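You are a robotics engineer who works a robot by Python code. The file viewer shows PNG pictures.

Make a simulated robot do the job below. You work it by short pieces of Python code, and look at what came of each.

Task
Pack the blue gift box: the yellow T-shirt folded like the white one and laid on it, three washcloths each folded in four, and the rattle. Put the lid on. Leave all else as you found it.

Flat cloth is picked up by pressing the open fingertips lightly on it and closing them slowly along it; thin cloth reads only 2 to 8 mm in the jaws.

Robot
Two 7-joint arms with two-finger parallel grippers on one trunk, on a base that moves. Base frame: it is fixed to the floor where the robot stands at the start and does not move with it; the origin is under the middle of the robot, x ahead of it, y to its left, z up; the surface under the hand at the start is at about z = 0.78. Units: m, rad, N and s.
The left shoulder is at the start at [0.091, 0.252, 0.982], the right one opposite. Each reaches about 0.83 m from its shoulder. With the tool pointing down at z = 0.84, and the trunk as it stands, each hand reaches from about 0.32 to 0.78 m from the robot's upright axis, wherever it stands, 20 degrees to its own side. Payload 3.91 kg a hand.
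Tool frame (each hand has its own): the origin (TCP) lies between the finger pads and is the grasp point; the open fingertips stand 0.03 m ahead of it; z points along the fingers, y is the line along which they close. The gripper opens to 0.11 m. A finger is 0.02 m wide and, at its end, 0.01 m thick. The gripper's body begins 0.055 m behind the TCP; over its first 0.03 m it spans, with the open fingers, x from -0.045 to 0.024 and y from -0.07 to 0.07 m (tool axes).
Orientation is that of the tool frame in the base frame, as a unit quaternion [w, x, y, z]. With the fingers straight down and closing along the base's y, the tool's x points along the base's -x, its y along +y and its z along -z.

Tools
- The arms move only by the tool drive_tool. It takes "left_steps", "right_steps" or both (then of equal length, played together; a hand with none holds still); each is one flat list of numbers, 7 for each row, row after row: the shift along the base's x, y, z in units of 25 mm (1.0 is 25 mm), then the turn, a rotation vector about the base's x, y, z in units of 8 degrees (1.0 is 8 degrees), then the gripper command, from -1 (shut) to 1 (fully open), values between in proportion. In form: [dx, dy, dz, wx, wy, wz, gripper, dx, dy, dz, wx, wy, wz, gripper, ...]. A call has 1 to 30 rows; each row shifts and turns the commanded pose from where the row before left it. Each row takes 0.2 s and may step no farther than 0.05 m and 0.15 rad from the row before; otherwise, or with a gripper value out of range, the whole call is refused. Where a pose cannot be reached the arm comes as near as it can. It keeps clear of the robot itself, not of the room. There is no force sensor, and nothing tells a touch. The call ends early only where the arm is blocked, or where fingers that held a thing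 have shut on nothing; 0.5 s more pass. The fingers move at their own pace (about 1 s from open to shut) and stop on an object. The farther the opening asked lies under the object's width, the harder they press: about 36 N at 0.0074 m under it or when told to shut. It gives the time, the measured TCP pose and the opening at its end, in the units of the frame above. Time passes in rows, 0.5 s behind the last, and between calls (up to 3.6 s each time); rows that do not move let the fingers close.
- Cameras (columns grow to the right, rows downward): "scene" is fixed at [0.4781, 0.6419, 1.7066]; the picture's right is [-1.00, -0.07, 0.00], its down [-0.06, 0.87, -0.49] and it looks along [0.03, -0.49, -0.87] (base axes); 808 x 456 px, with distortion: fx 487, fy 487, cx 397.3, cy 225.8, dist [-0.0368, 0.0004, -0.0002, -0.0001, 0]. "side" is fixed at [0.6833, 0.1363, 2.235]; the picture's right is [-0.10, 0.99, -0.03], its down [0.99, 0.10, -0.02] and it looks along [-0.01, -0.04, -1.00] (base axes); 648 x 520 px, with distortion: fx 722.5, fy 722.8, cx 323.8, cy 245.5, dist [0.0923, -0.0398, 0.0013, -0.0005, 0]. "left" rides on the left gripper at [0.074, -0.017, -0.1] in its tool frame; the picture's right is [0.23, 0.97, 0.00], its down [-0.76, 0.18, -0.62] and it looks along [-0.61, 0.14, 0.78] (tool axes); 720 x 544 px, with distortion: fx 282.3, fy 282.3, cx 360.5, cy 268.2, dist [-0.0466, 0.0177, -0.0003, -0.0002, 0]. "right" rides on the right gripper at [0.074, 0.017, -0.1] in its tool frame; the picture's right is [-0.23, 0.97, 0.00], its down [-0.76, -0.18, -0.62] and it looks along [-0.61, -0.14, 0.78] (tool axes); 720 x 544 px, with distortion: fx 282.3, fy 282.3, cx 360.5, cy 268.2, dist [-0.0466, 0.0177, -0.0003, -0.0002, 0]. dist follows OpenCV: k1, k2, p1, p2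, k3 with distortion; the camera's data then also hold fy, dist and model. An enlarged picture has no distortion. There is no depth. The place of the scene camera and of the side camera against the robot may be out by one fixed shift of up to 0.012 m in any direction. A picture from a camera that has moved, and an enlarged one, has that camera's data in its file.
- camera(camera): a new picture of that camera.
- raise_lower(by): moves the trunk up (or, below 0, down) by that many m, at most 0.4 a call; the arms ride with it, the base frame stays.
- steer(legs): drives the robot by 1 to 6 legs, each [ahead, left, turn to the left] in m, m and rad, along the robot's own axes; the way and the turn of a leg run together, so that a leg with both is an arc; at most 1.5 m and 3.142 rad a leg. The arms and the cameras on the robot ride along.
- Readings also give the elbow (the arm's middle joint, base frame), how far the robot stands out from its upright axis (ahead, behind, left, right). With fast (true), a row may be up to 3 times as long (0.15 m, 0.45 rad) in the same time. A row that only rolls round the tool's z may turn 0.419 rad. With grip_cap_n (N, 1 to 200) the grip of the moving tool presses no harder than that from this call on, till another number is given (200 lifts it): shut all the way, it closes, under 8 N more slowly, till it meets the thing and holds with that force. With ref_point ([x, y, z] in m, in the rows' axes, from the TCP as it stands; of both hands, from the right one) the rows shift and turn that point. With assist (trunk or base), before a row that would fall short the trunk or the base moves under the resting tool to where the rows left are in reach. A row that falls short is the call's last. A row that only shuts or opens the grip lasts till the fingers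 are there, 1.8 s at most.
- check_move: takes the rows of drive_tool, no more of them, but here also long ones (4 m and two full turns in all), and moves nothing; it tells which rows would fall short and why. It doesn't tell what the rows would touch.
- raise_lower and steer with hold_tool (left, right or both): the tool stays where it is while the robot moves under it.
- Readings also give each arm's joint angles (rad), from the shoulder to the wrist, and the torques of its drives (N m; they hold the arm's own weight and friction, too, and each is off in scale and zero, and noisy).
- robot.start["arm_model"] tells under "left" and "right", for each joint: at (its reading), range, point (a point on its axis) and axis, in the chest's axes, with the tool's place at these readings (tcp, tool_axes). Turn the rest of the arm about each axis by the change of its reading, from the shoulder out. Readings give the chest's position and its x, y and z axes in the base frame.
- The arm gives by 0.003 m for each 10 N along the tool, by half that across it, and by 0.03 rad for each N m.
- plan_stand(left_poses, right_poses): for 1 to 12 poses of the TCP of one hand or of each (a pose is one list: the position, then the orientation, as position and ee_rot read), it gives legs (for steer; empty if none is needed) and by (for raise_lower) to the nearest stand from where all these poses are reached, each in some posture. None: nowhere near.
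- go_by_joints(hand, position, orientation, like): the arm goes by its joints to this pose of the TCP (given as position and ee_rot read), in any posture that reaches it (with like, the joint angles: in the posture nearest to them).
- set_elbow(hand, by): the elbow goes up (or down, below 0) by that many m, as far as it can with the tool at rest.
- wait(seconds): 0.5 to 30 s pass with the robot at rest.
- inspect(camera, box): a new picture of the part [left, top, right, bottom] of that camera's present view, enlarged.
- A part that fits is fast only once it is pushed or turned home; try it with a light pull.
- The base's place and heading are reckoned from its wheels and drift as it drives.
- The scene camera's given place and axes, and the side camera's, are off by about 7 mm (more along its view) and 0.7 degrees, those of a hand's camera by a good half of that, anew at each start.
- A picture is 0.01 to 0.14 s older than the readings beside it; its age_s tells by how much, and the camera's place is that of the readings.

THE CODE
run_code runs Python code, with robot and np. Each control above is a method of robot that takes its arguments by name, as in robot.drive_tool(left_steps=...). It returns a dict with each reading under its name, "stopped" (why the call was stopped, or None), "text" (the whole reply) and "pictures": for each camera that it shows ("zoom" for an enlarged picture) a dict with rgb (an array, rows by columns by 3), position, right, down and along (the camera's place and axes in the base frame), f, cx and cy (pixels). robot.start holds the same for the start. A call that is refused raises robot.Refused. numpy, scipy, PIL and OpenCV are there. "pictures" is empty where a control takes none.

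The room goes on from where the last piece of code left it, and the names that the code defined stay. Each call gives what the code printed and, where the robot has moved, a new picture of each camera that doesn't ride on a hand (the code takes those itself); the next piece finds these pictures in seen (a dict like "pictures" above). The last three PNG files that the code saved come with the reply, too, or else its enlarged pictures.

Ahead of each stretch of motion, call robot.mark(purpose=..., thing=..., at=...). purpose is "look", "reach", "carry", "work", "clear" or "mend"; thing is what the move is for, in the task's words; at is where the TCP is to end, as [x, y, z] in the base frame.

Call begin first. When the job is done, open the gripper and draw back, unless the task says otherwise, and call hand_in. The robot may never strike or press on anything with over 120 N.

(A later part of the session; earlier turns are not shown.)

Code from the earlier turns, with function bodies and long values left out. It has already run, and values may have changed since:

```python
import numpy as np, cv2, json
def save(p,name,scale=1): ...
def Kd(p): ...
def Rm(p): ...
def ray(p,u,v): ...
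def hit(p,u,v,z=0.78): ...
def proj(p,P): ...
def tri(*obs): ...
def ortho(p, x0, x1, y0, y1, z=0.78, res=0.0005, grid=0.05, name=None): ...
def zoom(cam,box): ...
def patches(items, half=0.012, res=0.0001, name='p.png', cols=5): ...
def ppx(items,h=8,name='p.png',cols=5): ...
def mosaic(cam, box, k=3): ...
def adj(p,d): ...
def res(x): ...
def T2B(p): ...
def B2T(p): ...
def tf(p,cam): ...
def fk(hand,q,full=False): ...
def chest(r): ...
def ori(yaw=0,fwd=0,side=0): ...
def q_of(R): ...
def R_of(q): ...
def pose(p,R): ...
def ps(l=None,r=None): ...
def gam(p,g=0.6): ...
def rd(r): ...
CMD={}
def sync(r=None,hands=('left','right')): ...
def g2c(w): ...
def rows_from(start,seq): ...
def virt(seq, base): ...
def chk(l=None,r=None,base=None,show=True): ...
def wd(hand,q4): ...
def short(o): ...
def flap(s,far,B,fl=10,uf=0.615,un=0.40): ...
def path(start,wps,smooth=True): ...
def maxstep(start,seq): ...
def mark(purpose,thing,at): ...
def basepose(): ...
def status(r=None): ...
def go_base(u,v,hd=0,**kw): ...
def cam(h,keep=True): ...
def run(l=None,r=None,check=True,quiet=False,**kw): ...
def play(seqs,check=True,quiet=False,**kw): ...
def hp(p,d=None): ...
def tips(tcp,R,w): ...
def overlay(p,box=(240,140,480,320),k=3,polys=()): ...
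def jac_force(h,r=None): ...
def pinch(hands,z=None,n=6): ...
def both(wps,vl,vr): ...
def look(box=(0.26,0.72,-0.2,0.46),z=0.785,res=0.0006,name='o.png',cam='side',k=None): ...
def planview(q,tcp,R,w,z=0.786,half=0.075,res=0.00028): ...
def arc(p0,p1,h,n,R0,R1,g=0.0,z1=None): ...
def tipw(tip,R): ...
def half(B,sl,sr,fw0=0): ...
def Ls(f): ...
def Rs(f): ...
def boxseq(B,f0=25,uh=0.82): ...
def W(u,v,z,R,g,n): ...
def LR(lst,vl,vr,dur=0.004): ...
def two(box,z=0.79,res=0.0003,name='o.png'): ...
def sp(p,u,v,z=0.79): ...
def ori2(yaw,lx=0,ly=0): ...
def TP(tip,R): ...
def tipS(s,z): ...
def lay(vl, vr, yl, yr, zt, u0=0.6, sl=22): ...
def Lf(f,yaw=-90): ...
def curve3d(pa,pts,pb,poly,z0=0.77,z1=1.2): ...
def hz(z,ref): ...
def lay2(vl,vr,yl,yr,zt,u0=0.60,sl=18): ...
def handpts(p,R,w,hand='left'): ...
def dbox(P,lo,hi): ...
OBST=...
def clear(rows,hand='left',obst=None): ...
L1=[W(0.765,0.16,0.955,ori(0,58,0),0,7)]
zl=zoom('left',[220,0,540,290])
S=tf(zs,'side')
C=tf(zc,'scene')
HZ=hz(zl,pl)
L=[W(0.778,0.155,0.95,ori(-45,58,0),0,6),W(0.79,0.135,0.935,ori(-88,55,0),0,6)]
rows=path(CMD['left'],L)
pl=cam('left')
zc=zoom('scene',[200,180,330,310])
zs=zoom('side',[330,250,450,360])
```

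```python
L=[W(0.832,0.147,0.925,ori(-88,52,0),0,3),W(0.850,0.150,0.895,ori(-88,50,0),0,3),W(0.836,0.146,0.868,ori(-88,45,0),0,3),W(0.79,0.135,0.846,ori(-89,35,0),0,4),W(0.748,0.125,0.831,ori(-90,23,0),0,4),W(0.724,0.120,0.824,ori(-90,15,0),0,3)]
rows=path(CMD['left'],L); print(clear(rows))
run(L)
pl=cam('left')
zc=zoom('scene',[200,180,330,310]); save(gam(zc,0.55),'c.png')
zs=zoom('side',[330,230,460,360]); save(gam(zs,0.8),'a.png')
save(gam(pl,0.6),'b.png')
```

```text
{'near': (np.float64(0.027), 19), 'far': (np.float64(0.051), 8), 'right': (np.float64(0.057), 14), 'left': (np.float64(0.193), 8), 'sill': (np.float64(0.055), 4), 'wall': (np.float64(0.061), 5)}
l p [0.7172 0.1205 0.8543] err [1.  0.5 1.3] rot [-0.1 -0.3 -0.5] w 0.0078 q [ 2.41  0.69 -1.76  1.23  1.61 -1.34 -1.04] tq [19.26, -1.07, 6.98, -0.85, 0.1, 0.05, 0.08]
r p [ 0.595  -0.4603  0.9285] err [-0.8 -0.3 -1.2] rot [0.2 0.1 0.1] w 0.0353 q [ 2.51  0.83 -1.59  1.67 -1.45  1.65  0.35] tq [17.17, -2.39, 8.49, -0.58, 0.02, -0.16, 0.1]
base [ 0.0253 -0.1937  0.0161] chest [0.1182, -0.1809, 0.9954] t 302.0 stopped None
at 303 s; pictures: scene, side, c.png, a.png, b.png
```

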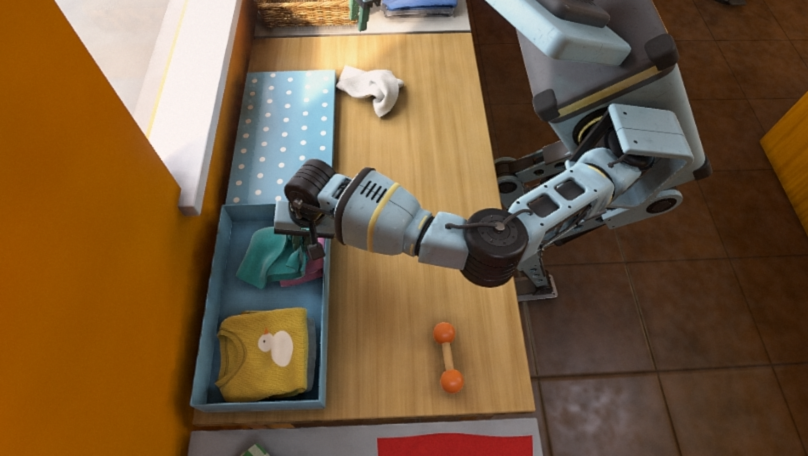

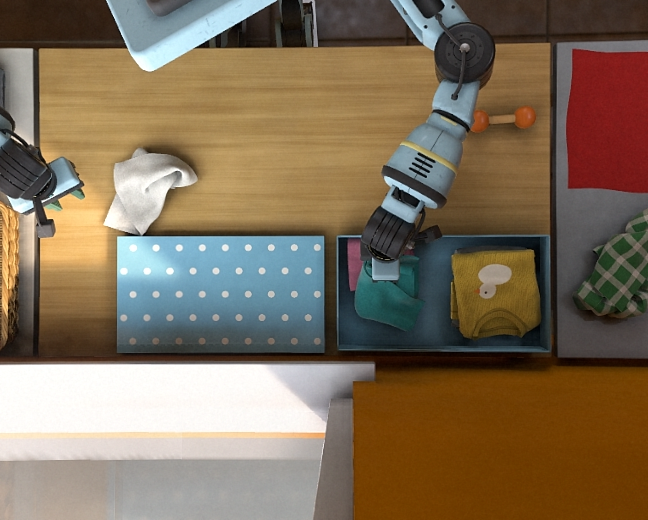

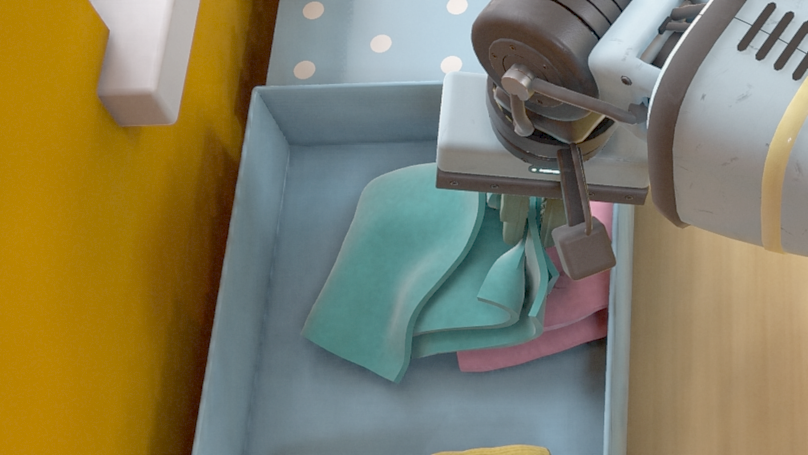

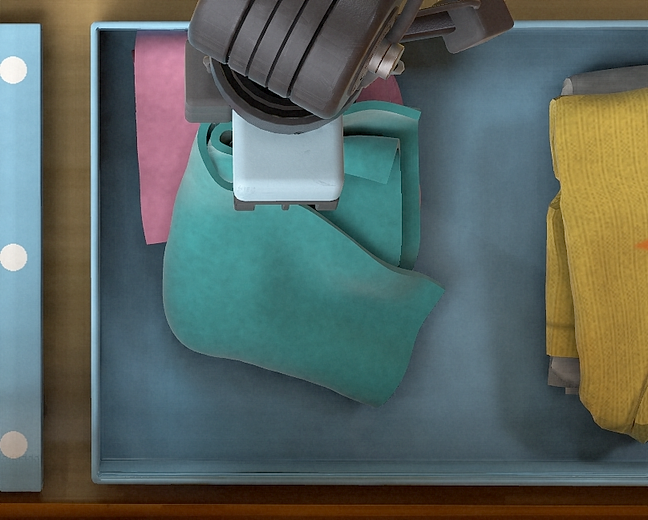

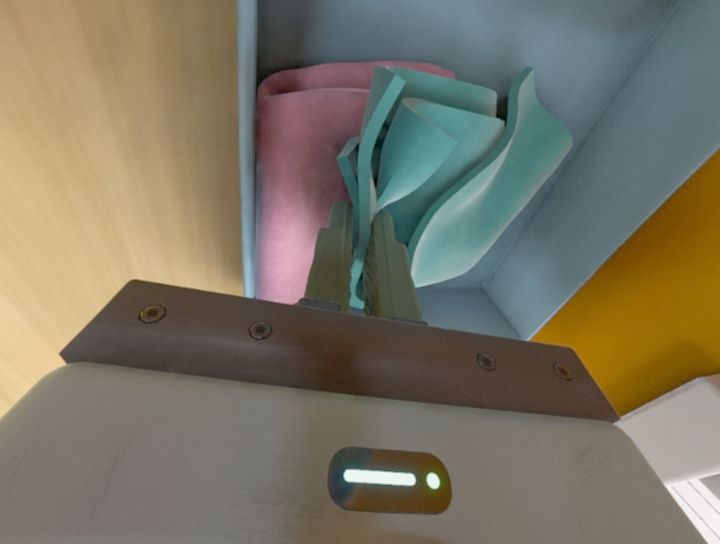

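```python
zl=zoom('left',[300,40,600,300]); save(gam(zl,0.65),'b.png')
zc=zoom('scene',[228,218,328,298]); save(gam(zc,0.6),'c.png')
look((0.665,0.895,0.03,0.26),0.805,0.0003,'a.png')
HZ=hz(zl,pl); C=tf(zc,'scene')
```

```text
at 307 s; pictures: b.png, c.png, a.png
```

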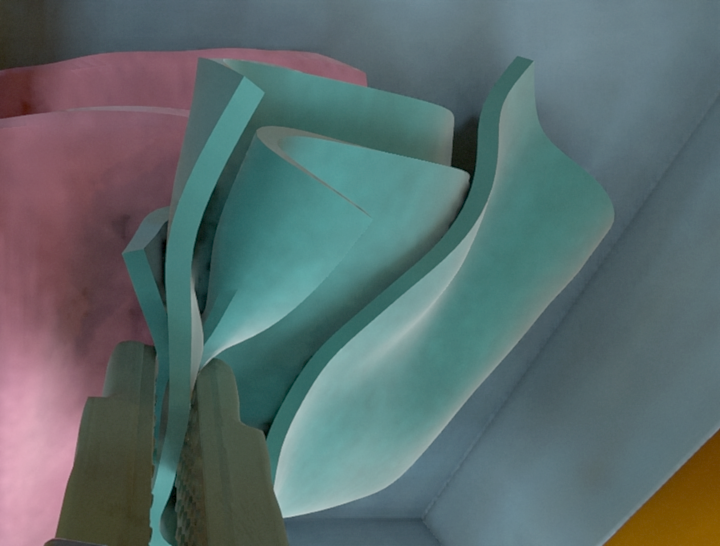

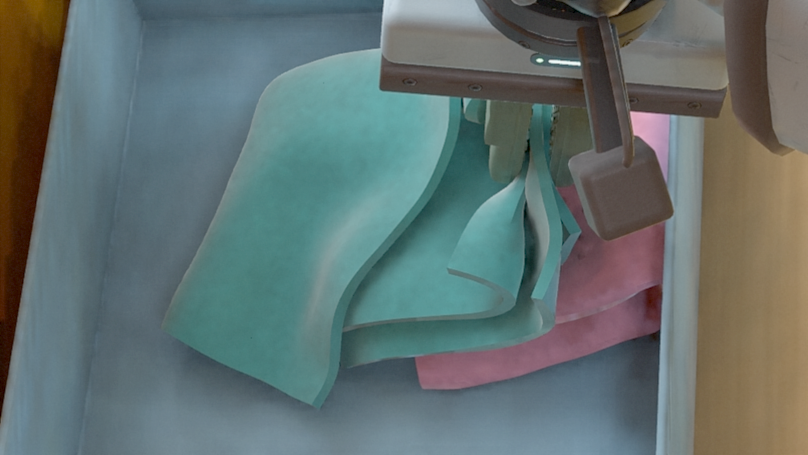

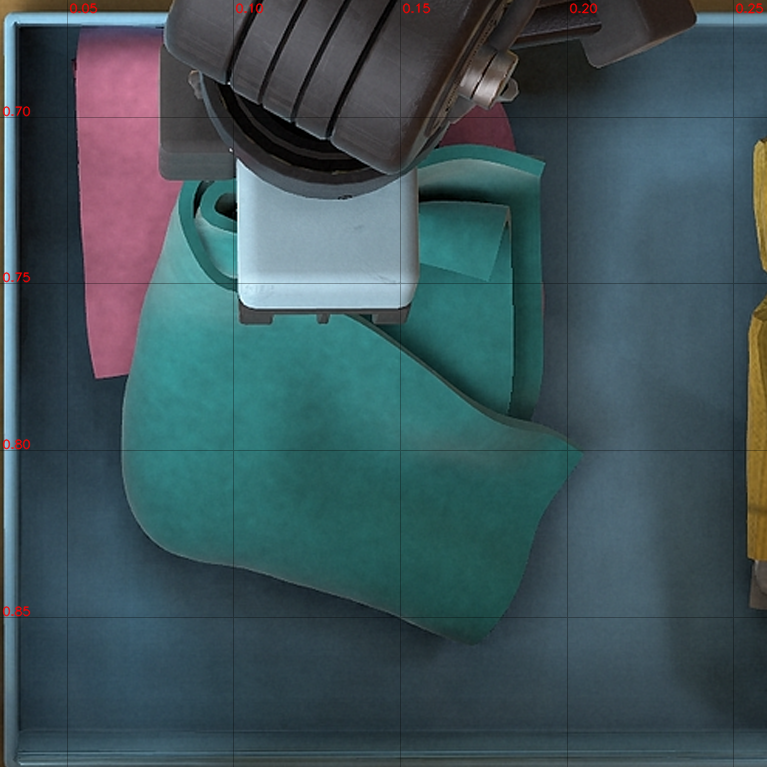

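```python
mark('clear','teal washcloth',[0.74,0.2,0.91])
L=[W(0.720,0.120,0.820,ori(-90,11,0),0.010,2),W(0.713,0.120,0.820,ori(-90,5,0),0.020,3),W(0.707,0.121,0.834,ori(-90,3,0),0.022,2),W(0.705,0.125,0.865,ori(-90,5,0),0.024,2),W(0.70,0.17,0.90,ori(-90,15,-10),0.026,4)]
rows=path(CMD['left'],L); print(clear(rows))
run(L)
pl=cam('left')
zc=zoom('scene',[228,205,338,305]); save(gam(zc,0.6),'c.png')
look((0.665,0.895,0.03,0.26),0.805,0.0003,'a.png')
save(gam(pl,0.6),'b.png')
```

```text
{'near': (np.float64(0.008), 5), 'far': (np.float64(0.128), 4), 'right': (np.float64(0.061), 0), 'left': (np.float64(0.194), 12), 'sill': (np.float64(0.122), 4), 'wall': (np.float64(0.143), 4)}
l p [0.6934 0.1748 0.9295] err [ 1.1 -0.4  1. ] rot [ 0.1 -0.2 -0.3] w 0.0238 q [ 2.47  0.84 -1.63  1.19  1.75 -1.46 -1.21] tq [18.27, -2.21, 7.28, -0.21, 0.01, 0.48, 0.14]
r p [ 0.5952 -0.4609  0.9282] err [-0.6 -0.9 -1.5] rot [0.4 0.1 0.1] w 0.0353 q [ 2.51  0.83 -1.6   1.67 -1.45  1.65  0.35] tq [17.51, -3.05, 8.77, -0.57, -0.02, -0.2, 0.09]
base [ 0.0254 -0.1938 -0.0985] chest [0.1181, -0.1815, 0.9968] t 310.8 stopped None
at 311 s; pictures: scene, side, c.png, a.png, b.png
```

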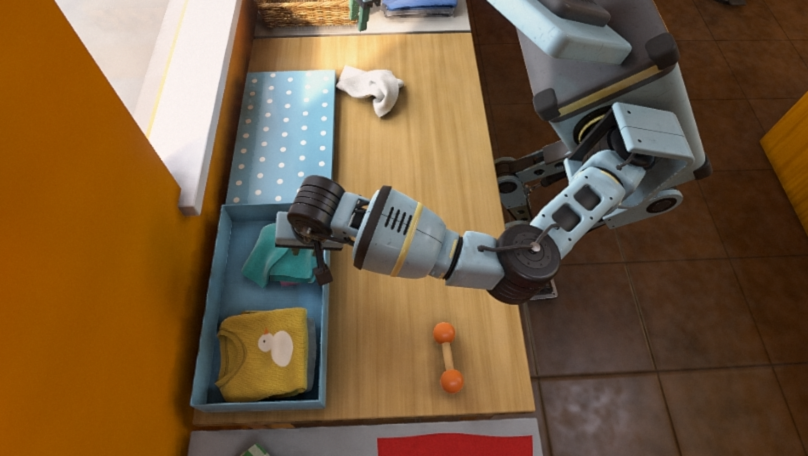

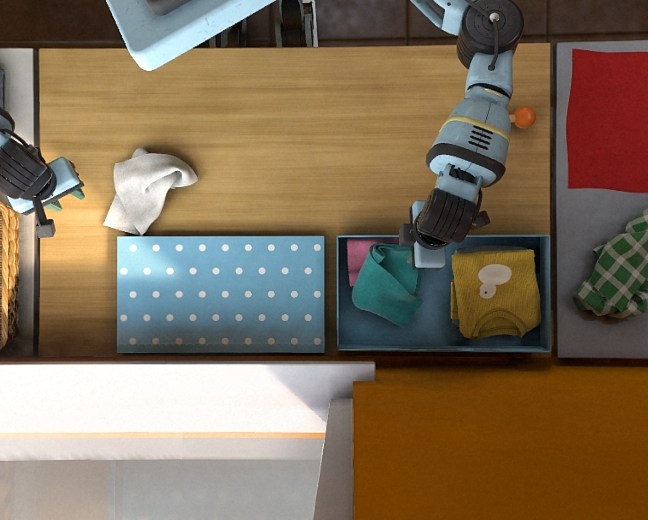

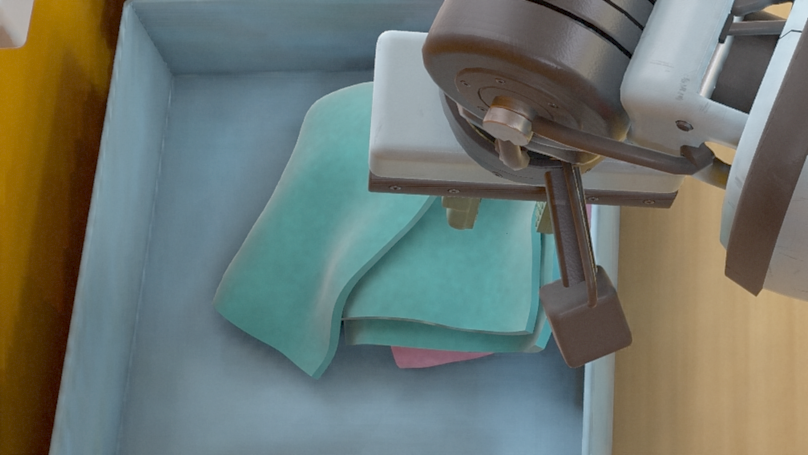

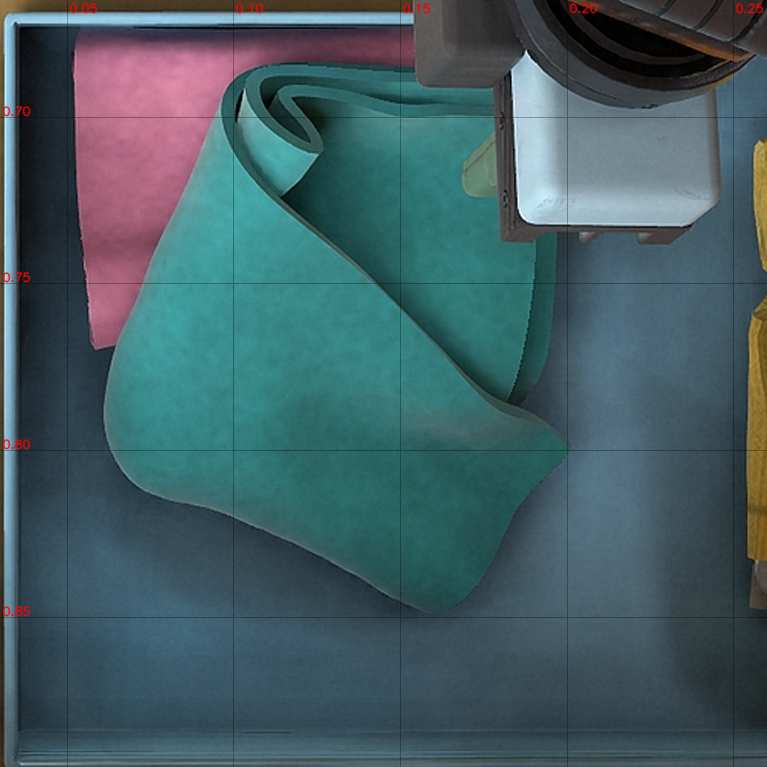

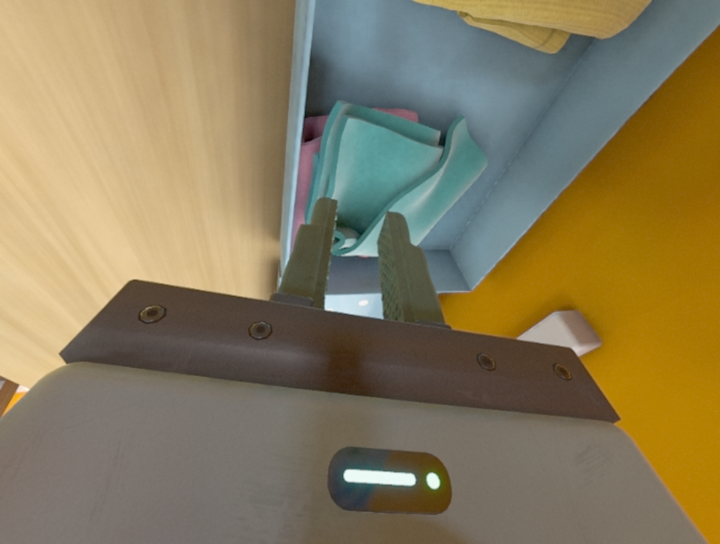

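```python
zl=zoom('left',[380,85,500,185]); save(gam(zl,0.6),'b.png')
zc=zoom('scene',[238,250,290,296]); save(gam(zc,0.6),'c.png')
zs=zoom('side',[385,280,435,335]); save(gam(zs,0.6),'a.png')
HZ=hz(zl,pl); C=tf(zc,'scene'); S=tf(zs,'side')
```

```text
at 311 s; pictures: b.png, c.png, a.png
```

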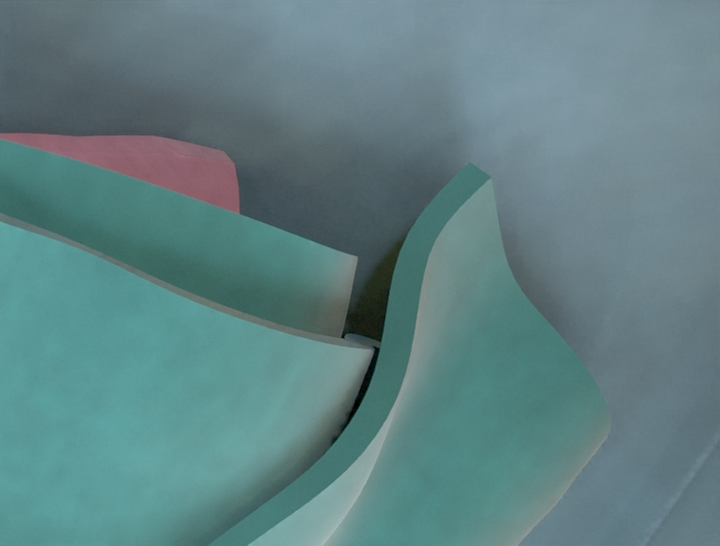

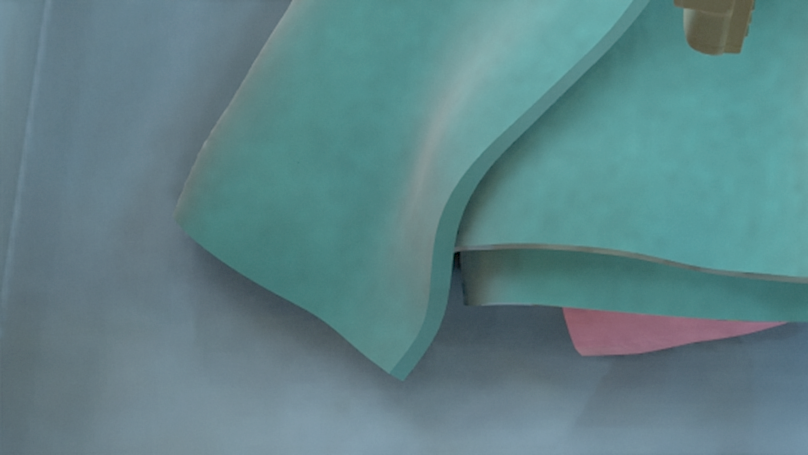

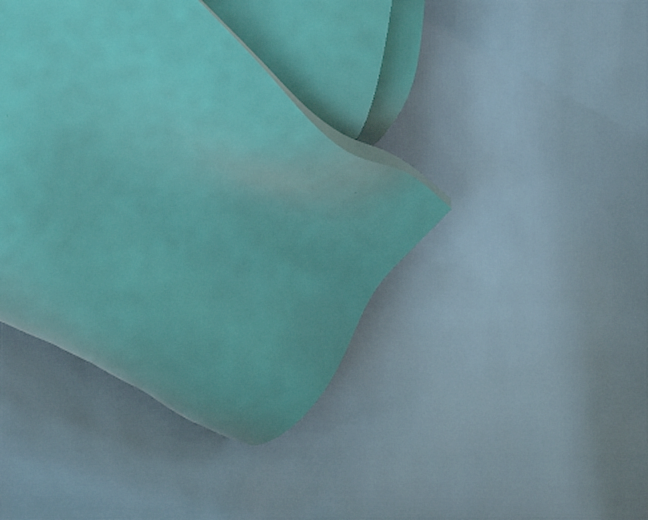

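```python
print('Kf',tri((S,450,207),(C,392,373),(HZ,490,180)))
print('fold end',tri((S,255,444),(C,176,222),(HZ,610,425)))
print('side kink',tri((S,372,297),(C,318,316),(HZ,512,275)))
print('L3 edge drop',tri((S,358,138),(C,456,249),(HZ,375,349)))
print('L2 edge drop',tri((S,380,143),(C,467,305),(HZ,356,257)))
print('pink corner',tri((C,580,355),(HZ,228,152)))
```

```text
Kf (array([0.7997, 0.2022, 0.806 ]), [0.0011372153686464333, 0.003015263805965557, 0.002422254723969293])
fold end (array([0.85  , 0.1642, 0.7996]), [0.0031121603307545822, 0.0033871543826724916, 0.0033070898145377203])
side kink (array([0.8185, 0.1865, 0.7978]), [0.0009532171785278666, 0.002504347571748846, 0.0017887420329530043])
L3 edge drop (array([0.7848, 0.182 , 0.8201]), [0.001135639382699684, 0.002628947889496034, 0.002102352226933372])
L2 edge drop (array([0.7864, 0.1876, 0.8035]), [0.0006951277474254502, 0.0023533185494491802, 0.001875578760636817])
pink corner (array([0.7628, 0.1976, 0.7992]), [0.002026556715069774, 0.002026556715069797])
at 311 s; pictures: none, as the robot has not moved
```

```python
OB2=dict(OBST); OB2['shirts']=([0.69,0.252,0.78],[0.875,0.425,0.826])
for f,s in [(20,-25),(25,-20),(28,-25),(30,-15),(25,-30)]:
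    Rk=ori(-90,f,s)
    L=[W(0.775,0.215,0.86,Rk,0.026,5),W(0.803,0.212,0.812,Rk,0.026,4),W(0.810,0.187,0.80,Rk,0.022,4)]
    rows=path(CMD['left'],L); c=clear(rows,obst=OB2)
    print(f,s,short(chk(L,None,show=False)),{k:float(v[0]) for k,v in c.items()})
```

```text
20 -25 l:row 2, 3 (row 2: the arm is stretched; short by 0.047 m and 0.0 rad {'near': 0.036, 'far': 0.053, 'right': 0.138, 'left': 0.072, 'sill': 0.097, 'wall': 0.069, 'shirts': 0.014}
25 -20 OK {'near': 0.03, 'far': 0.056, 'right': 0.131, 'left': 0.081, 'sill': 0.096, 'wall': 0.078, 'shirts': 0.013}
28 -25 OK {'near': 0.023, 'far': 0.056, 'right': 0.137, 'left': 0.068, 'sill': 0.107, 'wall': 0.082, 'shirts': 0.003}
30 -15 OK {'near': 0.022, 'far': 0.057, 'right': 0.123, 'left': 0.091, 'sill': 0.096, 'wall': 0.088, 'shirts': 0.012}
25 -30 l:row 2, 3 (row 2: the arm is stretched; short by 0.024 m and 0.0 rad {'near': 0.027, 'far': 0.056, 'right': 0.137, 'left': 0.057, 'sill': 0.111, 'wall': 0.076, 'shirts': 0.0}
at 311 s; pictures: scene, side
```

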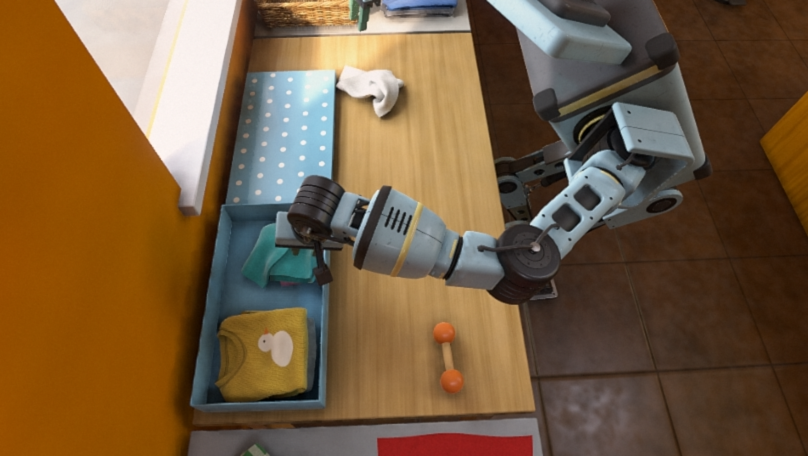

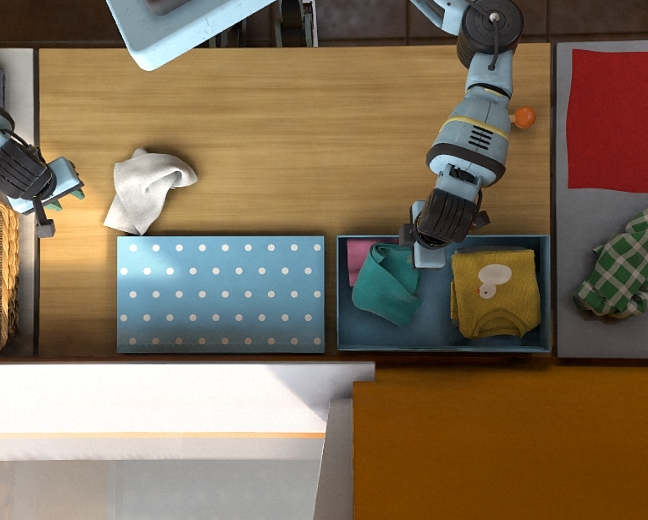

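```python
mark('mend','teal washcloth',[0.797,0.197,0.827])
Rk=ori(-90,25,-18)
L=[W(0.765,0.212,0.868,Rk,0.026,4),W(0.798,0.222,0.822,Rk,0.026,4),W(0.805,0.219,0.806,Rk,0.026,2)]
run(L)
pl=cam('left'); zl=zoom('left',[270,130,470,300]); save(gam(zl,0.6),'b.png'); HZ=hz(zl,pl)
zc=zoom('scene',[232,245,302,305]); save(gam(zc,0.6),'c.png')
print(proj(HZ,[[0.7997,0.2022,0.806],[0.8185,0.1865,0.7978],[0.7848,0.182,0.8201],[0.7864,0.1876,0.8035]]))
```

```text
l p [0.7935 0.2287 0.833 ] err [0.9 0.7 1.2] rot [ 0.2 -0.5 -0.2] w 0.0238 q [ 2.2   0.54 -1.44  0.37  1.85 -1.23 -1.81] tq [22.37, -0.6, 3.37, 0.77, 0.43, 0.4, 0.05]
r p [ 0.595  -0.4604  0.9285] err [-0.8 -0.4 -1.2] rot [0.2 0.1 0.1] w 0.0353 q [ 2.51  0.83 -1.6   1.67 -1.45  1.65  0.35] tq [16.68, -2.16, 9.19, -0.78, -0.02, -0.19, 0.05]
base [ 0.0254 -0.1937  0.0161] chest [0.1179, -0.1811, 0.9969] t 313.8 stopped None
[[256.8396 367.1154]
 [313.2674 370.0623]
 [181.9153 504.0549]
 [170.1724 411.8666]]
at 314 s; pictures: scene, side, b.png, c.png
```

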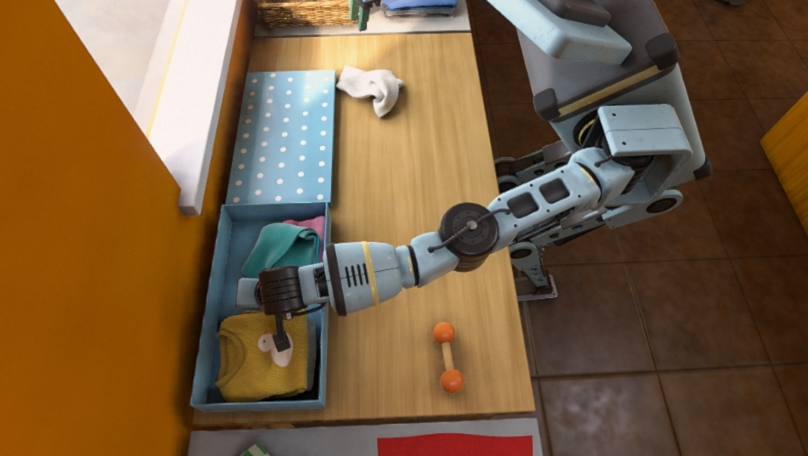

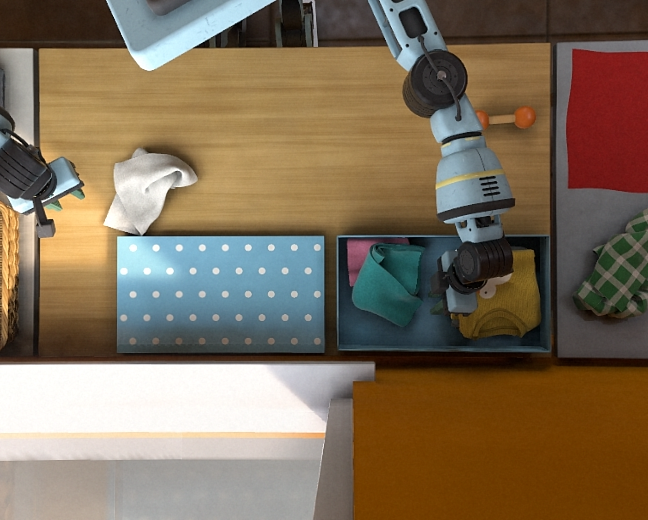

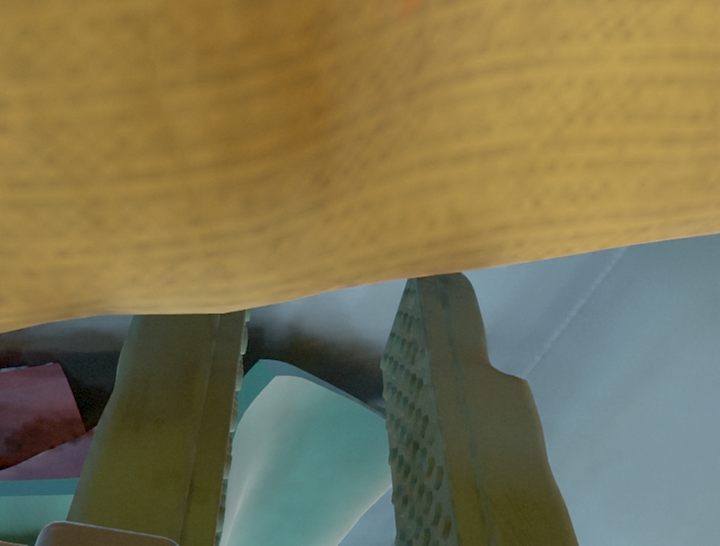

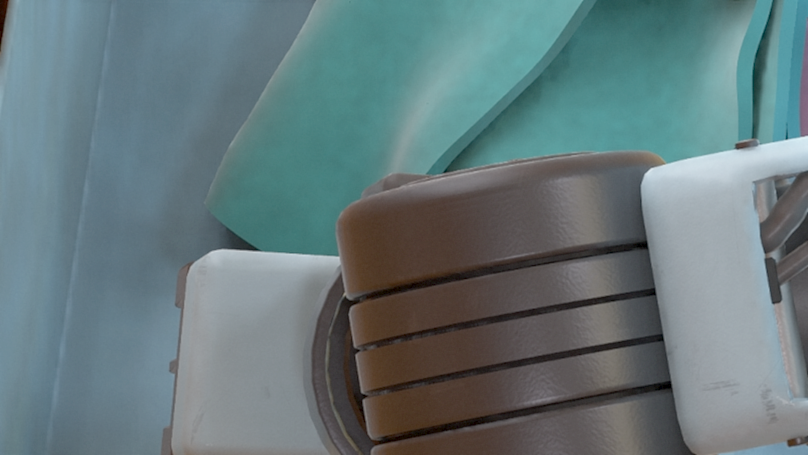

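```python
run([W(0.806,0.203,0.803,Rk,0.026,2),W(0.808,0.189,0.802,Rk,0.024,2)])
pl=cam('left'); a=gam(zoom('left',[270,130,470,300]),0.6)
pinch(['left'],n=2)
zl=zoom('left',[270,130,470,300]); save(np.hstack([a,gam(zl,0.6)]),'b.png')
zs=zoom('side',[370,260,460,340]); save(gam(zs,0.6),'a.png')
```

```text
l p [0.797  0.1988 0.829 ] err [1.5 0.8 1.2] rot [ 0.1 -0.4 -0.3] w 0.0238 q [ 2.19  0.56 -1.45  0.52  1.82 -1.19 -1.68] tq [21.88, 0.57, 4.2, 1.18, 0.33, 0.58, 0.15]
r p [ 0.595  -0.4603  0.9285] err [-0.8 -0.3 -1.2] rot [0.2 0.1 0.1] w 0.0353 q [ 2.51  0.83 -1.6   1.67 -1.45  1.65  0.35] tq [17.32, -2.2, 8.84, -0.74, -0.01, -0.13, 0.08]
base [ 0.0254 -0.1937  0.0161] chest [0.1178, -0.181, 0.9969] t 315.1 stopped None
l p [0.7971 0.1985 0.829 ] err [1.6 0.5 1.2] rot [ 0.1 -0.4 -0.3] w 0.0017 q [ 2.19  0.56 -1.45  0.52  1.82 -1.19 -1.68] tq [22.21, -0.28, 4.04, 0.91, 0.36, 0.51, 0.08]
r p [ 0.595  -0.4604  0.9285] err [-0.8 -0.4 -1.2] rot [0.2 0.1 0.1] w 0.0353 q [ 2.51  0.83 -1.6   1.67 -1.45  1.65  0.35] tq [17.16, -2.34, 8.21, -0.86, 0.0, -0.14, 0.09]
base [ 0.0254 -0.1937  0.0161] chest [0.1179, -0.1811, 0.9969] t 316.5 stopped None
at 317 s; pictures: scene, side, b.png, a.png
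```

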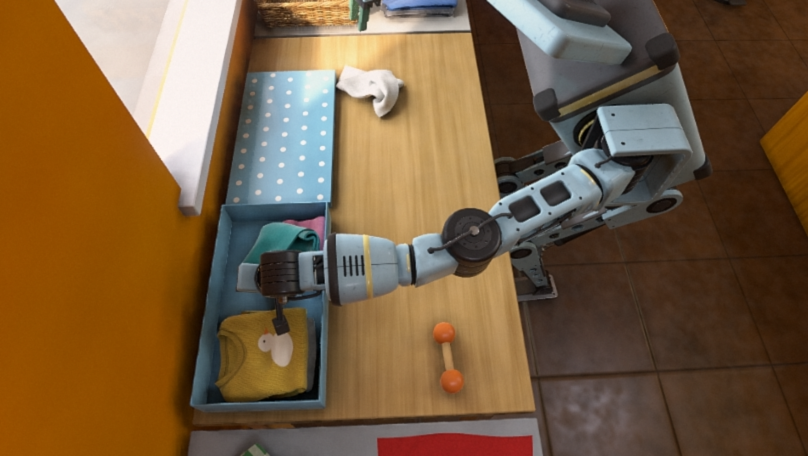

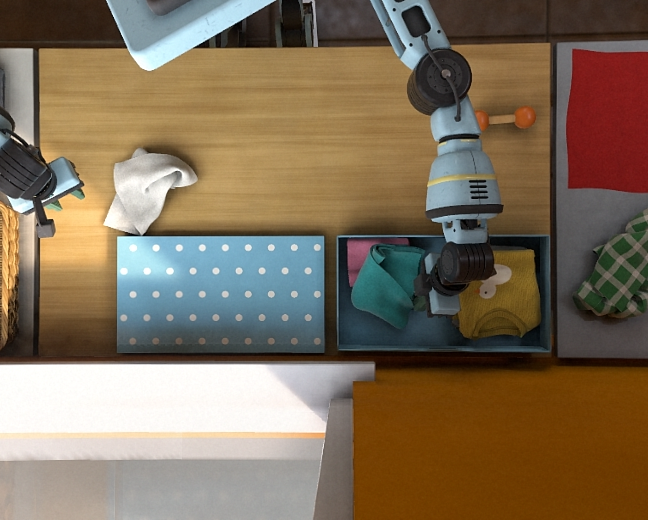

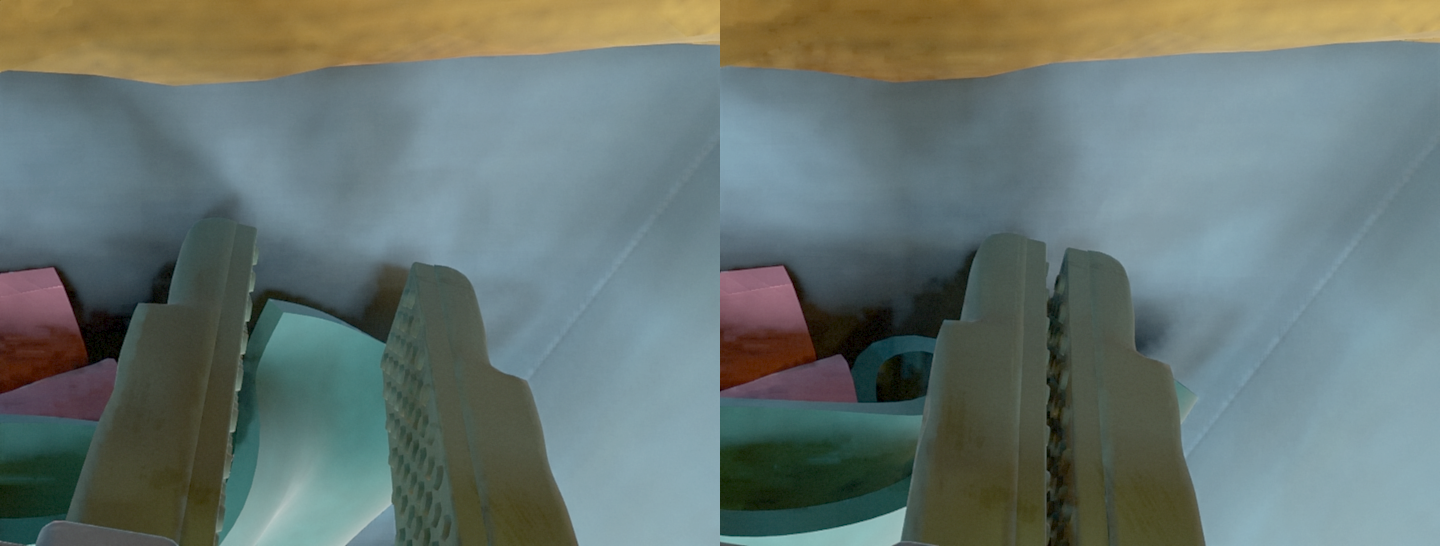

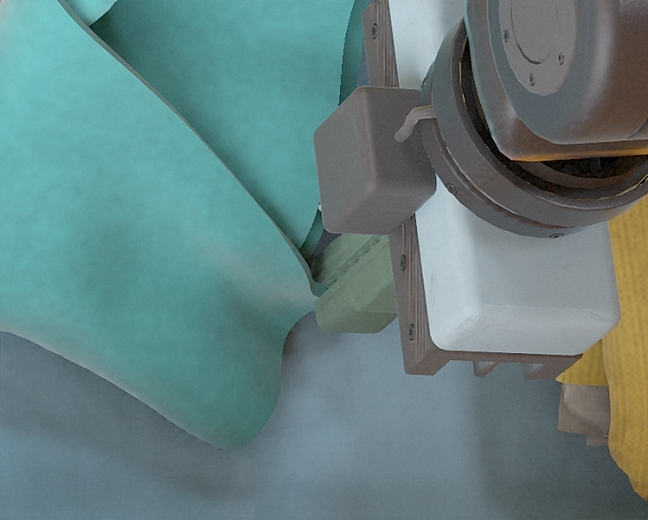

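```python
L=[W(0.803,0.192,0.815,Rk,0,2),W(0.780,0.200,0.836,ori(-90,22,-18),0,3),W(0.742,0.205,0.841,ori(-90,15,-18),0,3),W(0.712,0.203,0.834,ori(-90,8,-18),0,3)]
rows=path(CMD['left'],L); print(clear(rows,obst=OB2))
run(L)
pl=cam('left'); save(gam(zoom('left',[220,100,520,330]),0.6),'b.png')
zc=zoom('scene',[228,205,338,305]); save(gam(zc,0.6),'c.png')
look((0.665,0.895,0.03,0.26),0.81,0.0003,'a.png')
```

```text
{'near': (np.float64(0.019), 10), 'far': (np.float64(0.07), 0), 'right': (np.float64(0.133), 0), 'left': (np.float64(0.105), 0), 'sill': (np.float64(0.097), 0), 'wall': (np.float64(0.082), 0), 'shirts': (np.float64(0.026), 0)}
l p [0.7086 0.2129 0.8629] err [0.7 0.7 0.7] rot [ 0.1 -0.2 -0.4] w 0.0017 q [ 2.31  0.76 -1.56  0.84  1.87 -1.51 -1.49] tq [19.74, -0.77, 6.01, 0.2, 0.33, 0.22, 0.11]
r p [ 0.595  -0.4603  0.9285] err [-0.8 -0.3 -1.2] rot [0.2 0.1 0.1] w 0.0353 q [ 2.51  0.83 -1.59  1.67 -1.45  1.65  0.35] tq [17.26, -2.28, 8.34, -0.69, -0.03, -0.16, 0.05]
base [ 0.0254 -0.1937  0.0161] chest [0.1179, -0.181, 0.9962] t 319.8 stopped None
at 320 s; pictures: scene, side, b.png, c.png, a.png
```

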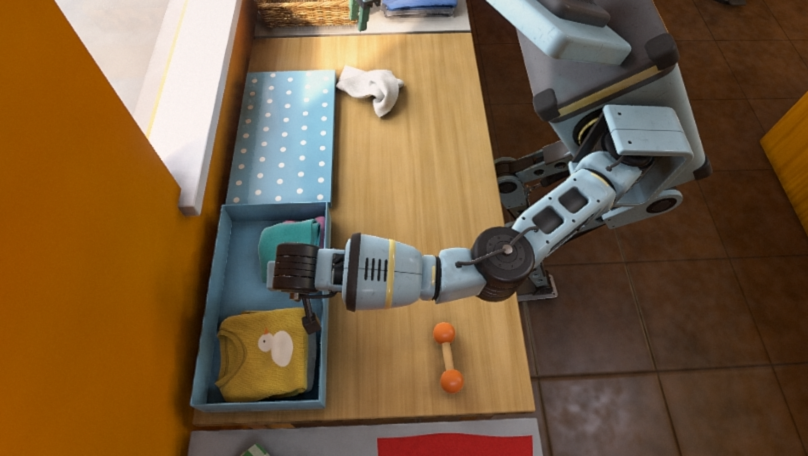

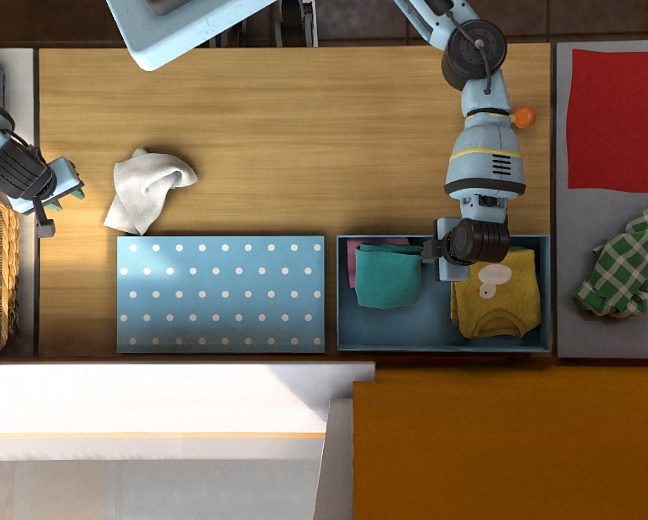

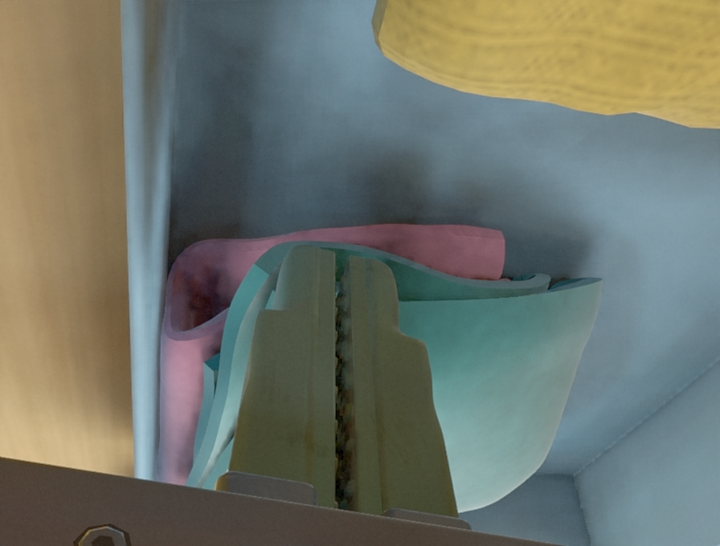

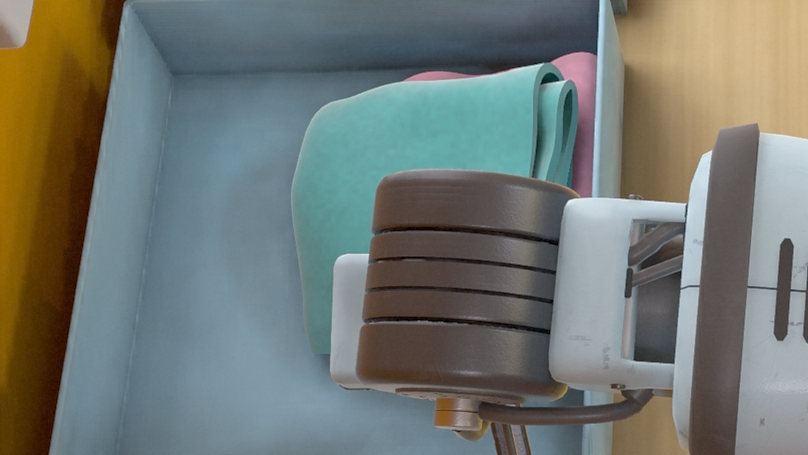

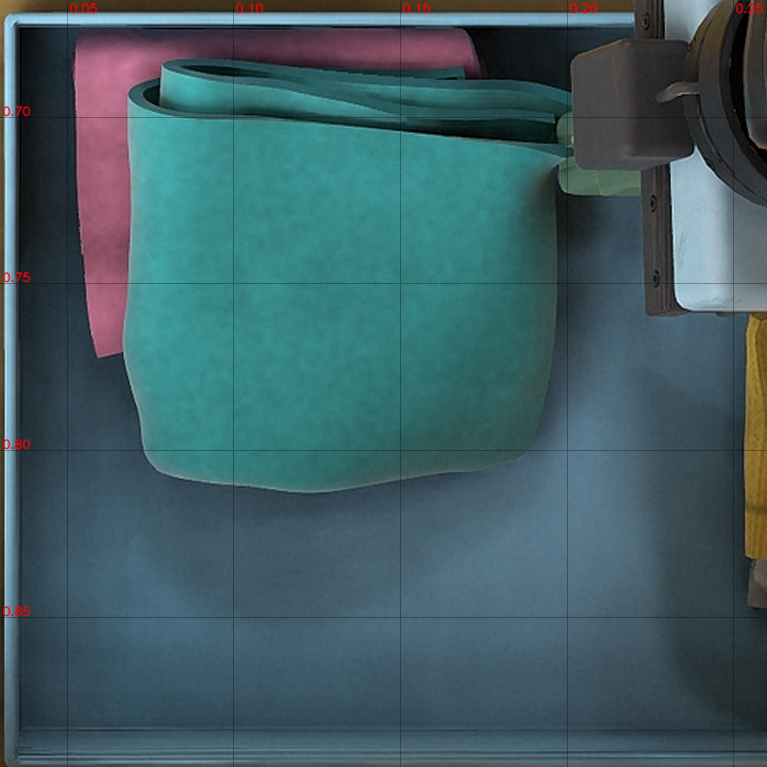

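```python
mark('clear','teal washcloth',[0.56,0.12,0.95])
L=[W(0.707,0.203,0.834,ori(-90,7,-18),0.012,2),W(0.706,0.216,0.84,ori(-90,7,-18),0.016,2),W(0.702,0.226,0.872,ori(-90,7,-16),0.018,2),W(0.63,0.19,0.91,ori(-90,8,-14),0.03,4),W(0.55,0.10,0.92,ori(-90,8,-14),0.035,4)]
rows=path(CMD['left'],L); print(clear(rows,obst=OB2))
run(L)
zc=zoom('scene',[238,205,338,300]); save(gam(zc,0.6),'c.png')
zs=zoom('side',[335,230,435,320]); save(gam(zs,0.7),'a.png')
pl=cam('left'); save(gam(pl,0.7),'b.png')
```

```text
{'near': (np.float64(0.008), 2), 'far': (np.float64(0.137), 0), 'right': (np.float64(0.132), 13), 'left': (np.float64(0.102), 3), 'sill': (np.float64(0.154), 0), 'wall': (np.float64(0.15), 0), 'shirts': (np.float64(0.026), 3)}
l p [0.5464 0.1083 0.9493] err [0.5 1.  0.5] rot [ 0.3 -0.1 -0.3] w 0.0339 q [ 2.57  1.08 -1.59  1.82  1.89 -1.55 -0.8 ] tq [13.64, -3.39, 7.63, -1.43, 0.2, 0.3, 0.05]
r p [ 0.595  -0.4603  0.9284] err [-0.8 -0.3 -1.3] rot [0.2 0.1 0.1] w 0.0353 q [ 2.51  0.83 -1.59  1.67 -1.45  1.65  0.35] tq [17.15, -2.08, 9.02, -0.66, 0.0, -0.24, 0.07]
base [ 0.0254 -0.1937  0.0161] chest [0.1179, -0.181, 0.9963] t 323.1 stopped None
at 323 s; pictures: scene, side, c.png, a.png, b.png
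```

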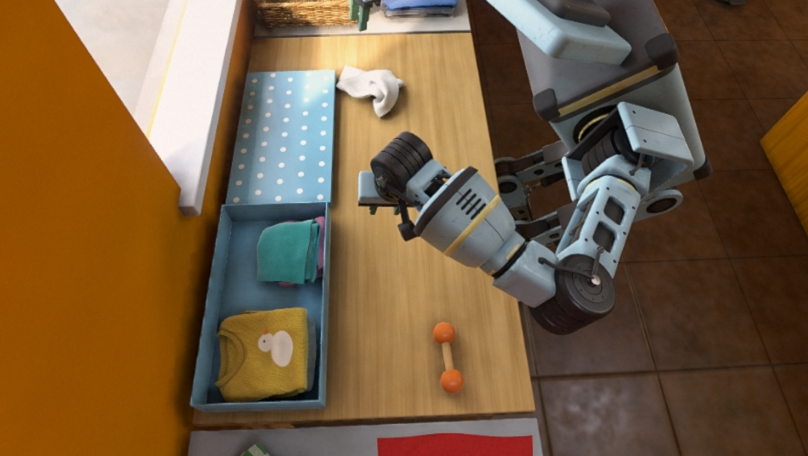

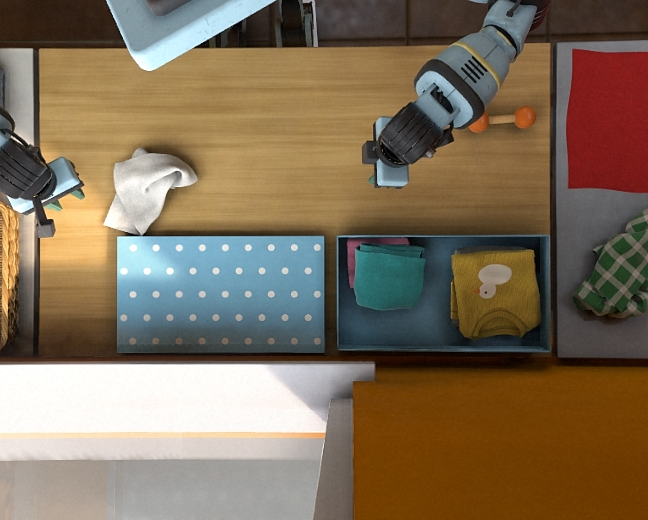

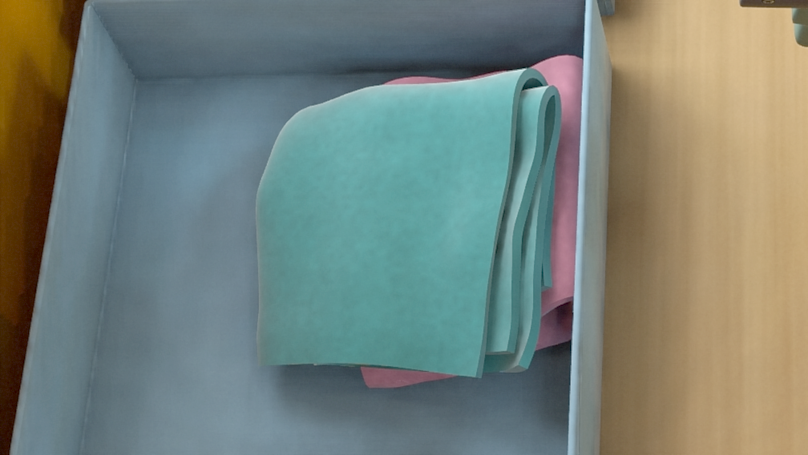

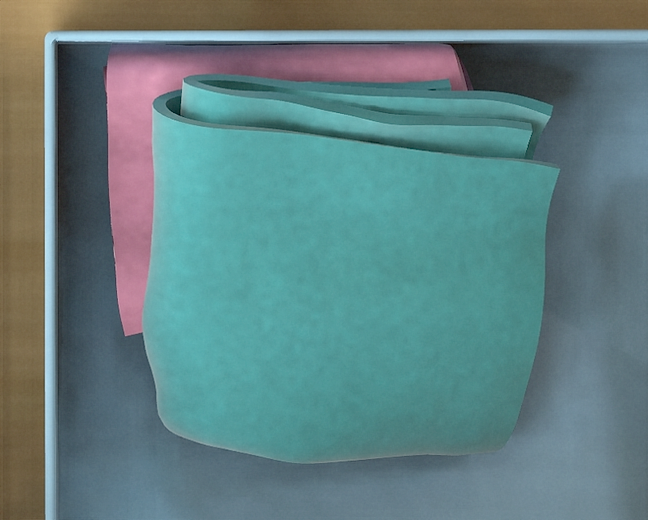

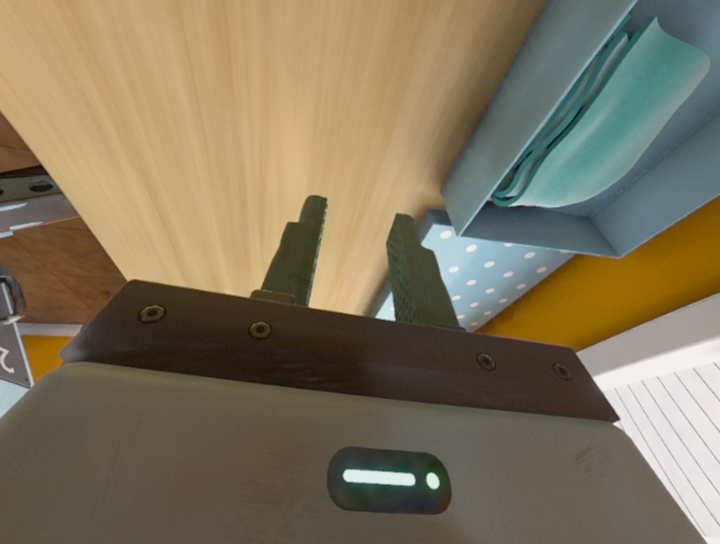

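```python
C=tf(zc,'scene'); S=tf(zs,'side')
print('top corner',tri((S,559,168),(C,477,376)))
print('L3 corner',tri((S,531,127),(C,510,352)))
print('L2 corner',tri((S,549,116),(C,519,370)))
print('L1 corner',tri((S,451,88),(C,543,287)))
print('far-left',tri((S,505,450),(C,262,364)))
curve3d(S,[(165,122),(200,128),(260,131),(330,138),(400,147),(480,158)],C,[(520,76),(514,100),(511,150),(502,200),(492,260),(484,320),(477,376)])
curve3d(S,[(165,420),(200,443),(300,462),(400,456)],C,[(380,86),(320,103),(296,112),(275,145),(257,200),(260,260),(258,340)])
print('rim', tri((S,50,37),(C,590,0)))
```

```text
top corner (array([0.7156, 0.2049, 0.8193]), [9.677324045526975e-05, 9.677324045540442e-05])
L3 corner (array([0.702 , 0.1954, 0.8211]), [0.00017008442916373347, 0.00017008442916365427])
L2 corner (array([0.6984, 0.2019, 0.8173]), [0.0003171940092318794, 0.00031719400923203145])
L1 corner (array([0.6889, 0.1683, 0.8252]), [0.0002574678777738327, 0.00025746787777398305])
far-left (array([0.811 , 0.1878, 0.7998]), [0.0011658929820064405, 0.001165892982006074])
[0.7    0.0722 0.836 ] 4.1
[0.702  0.0838 0.842 ] 0.2
[0.703  0.1037 0.84  ] 0.1
[0.7054 0.1271 0.837 ] 0.3
[0.7084 0.1506 0.834 ] 0.3
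[0.7122 0.1778 0.827 ] 0.1
[0.8011 0.0721 0.813 ] 0.4
[0.8089 0.084  0.812 ] 0.2
[0.815  0.1177 0.816 ] 0.3
[0.814  0.1523 0.802 ] 0.2
rim (array([0.6721, 0.034 , 0.835 ]), [0.0007422240167643194, 0.0007422240167642692])
at 323 s; pictures: none, as the robot has not moved
```

```python
pr=cam('right'); zr=zoom('right',[80,45,360,280]); save((255*(zr['rgb']/255.)**1.6).astype(np.uint8),'a.png')
zs=zoom('side',[95,140,210,245]); save((255*(zs['rgb']/255.)**1.8).astype(np.uint8),'b.png')
zc=zoom('scene',[328,58,412,122]); save((255*(zc['rgb']/255.)**1.8).astype(np.uint8),'c.png')
HR=hz(zr,pr); S=tf(zs,'side'); C=tf(zc,'scene')
```

```text
at 323 s; pictures: a.png, b.png, c.png
```

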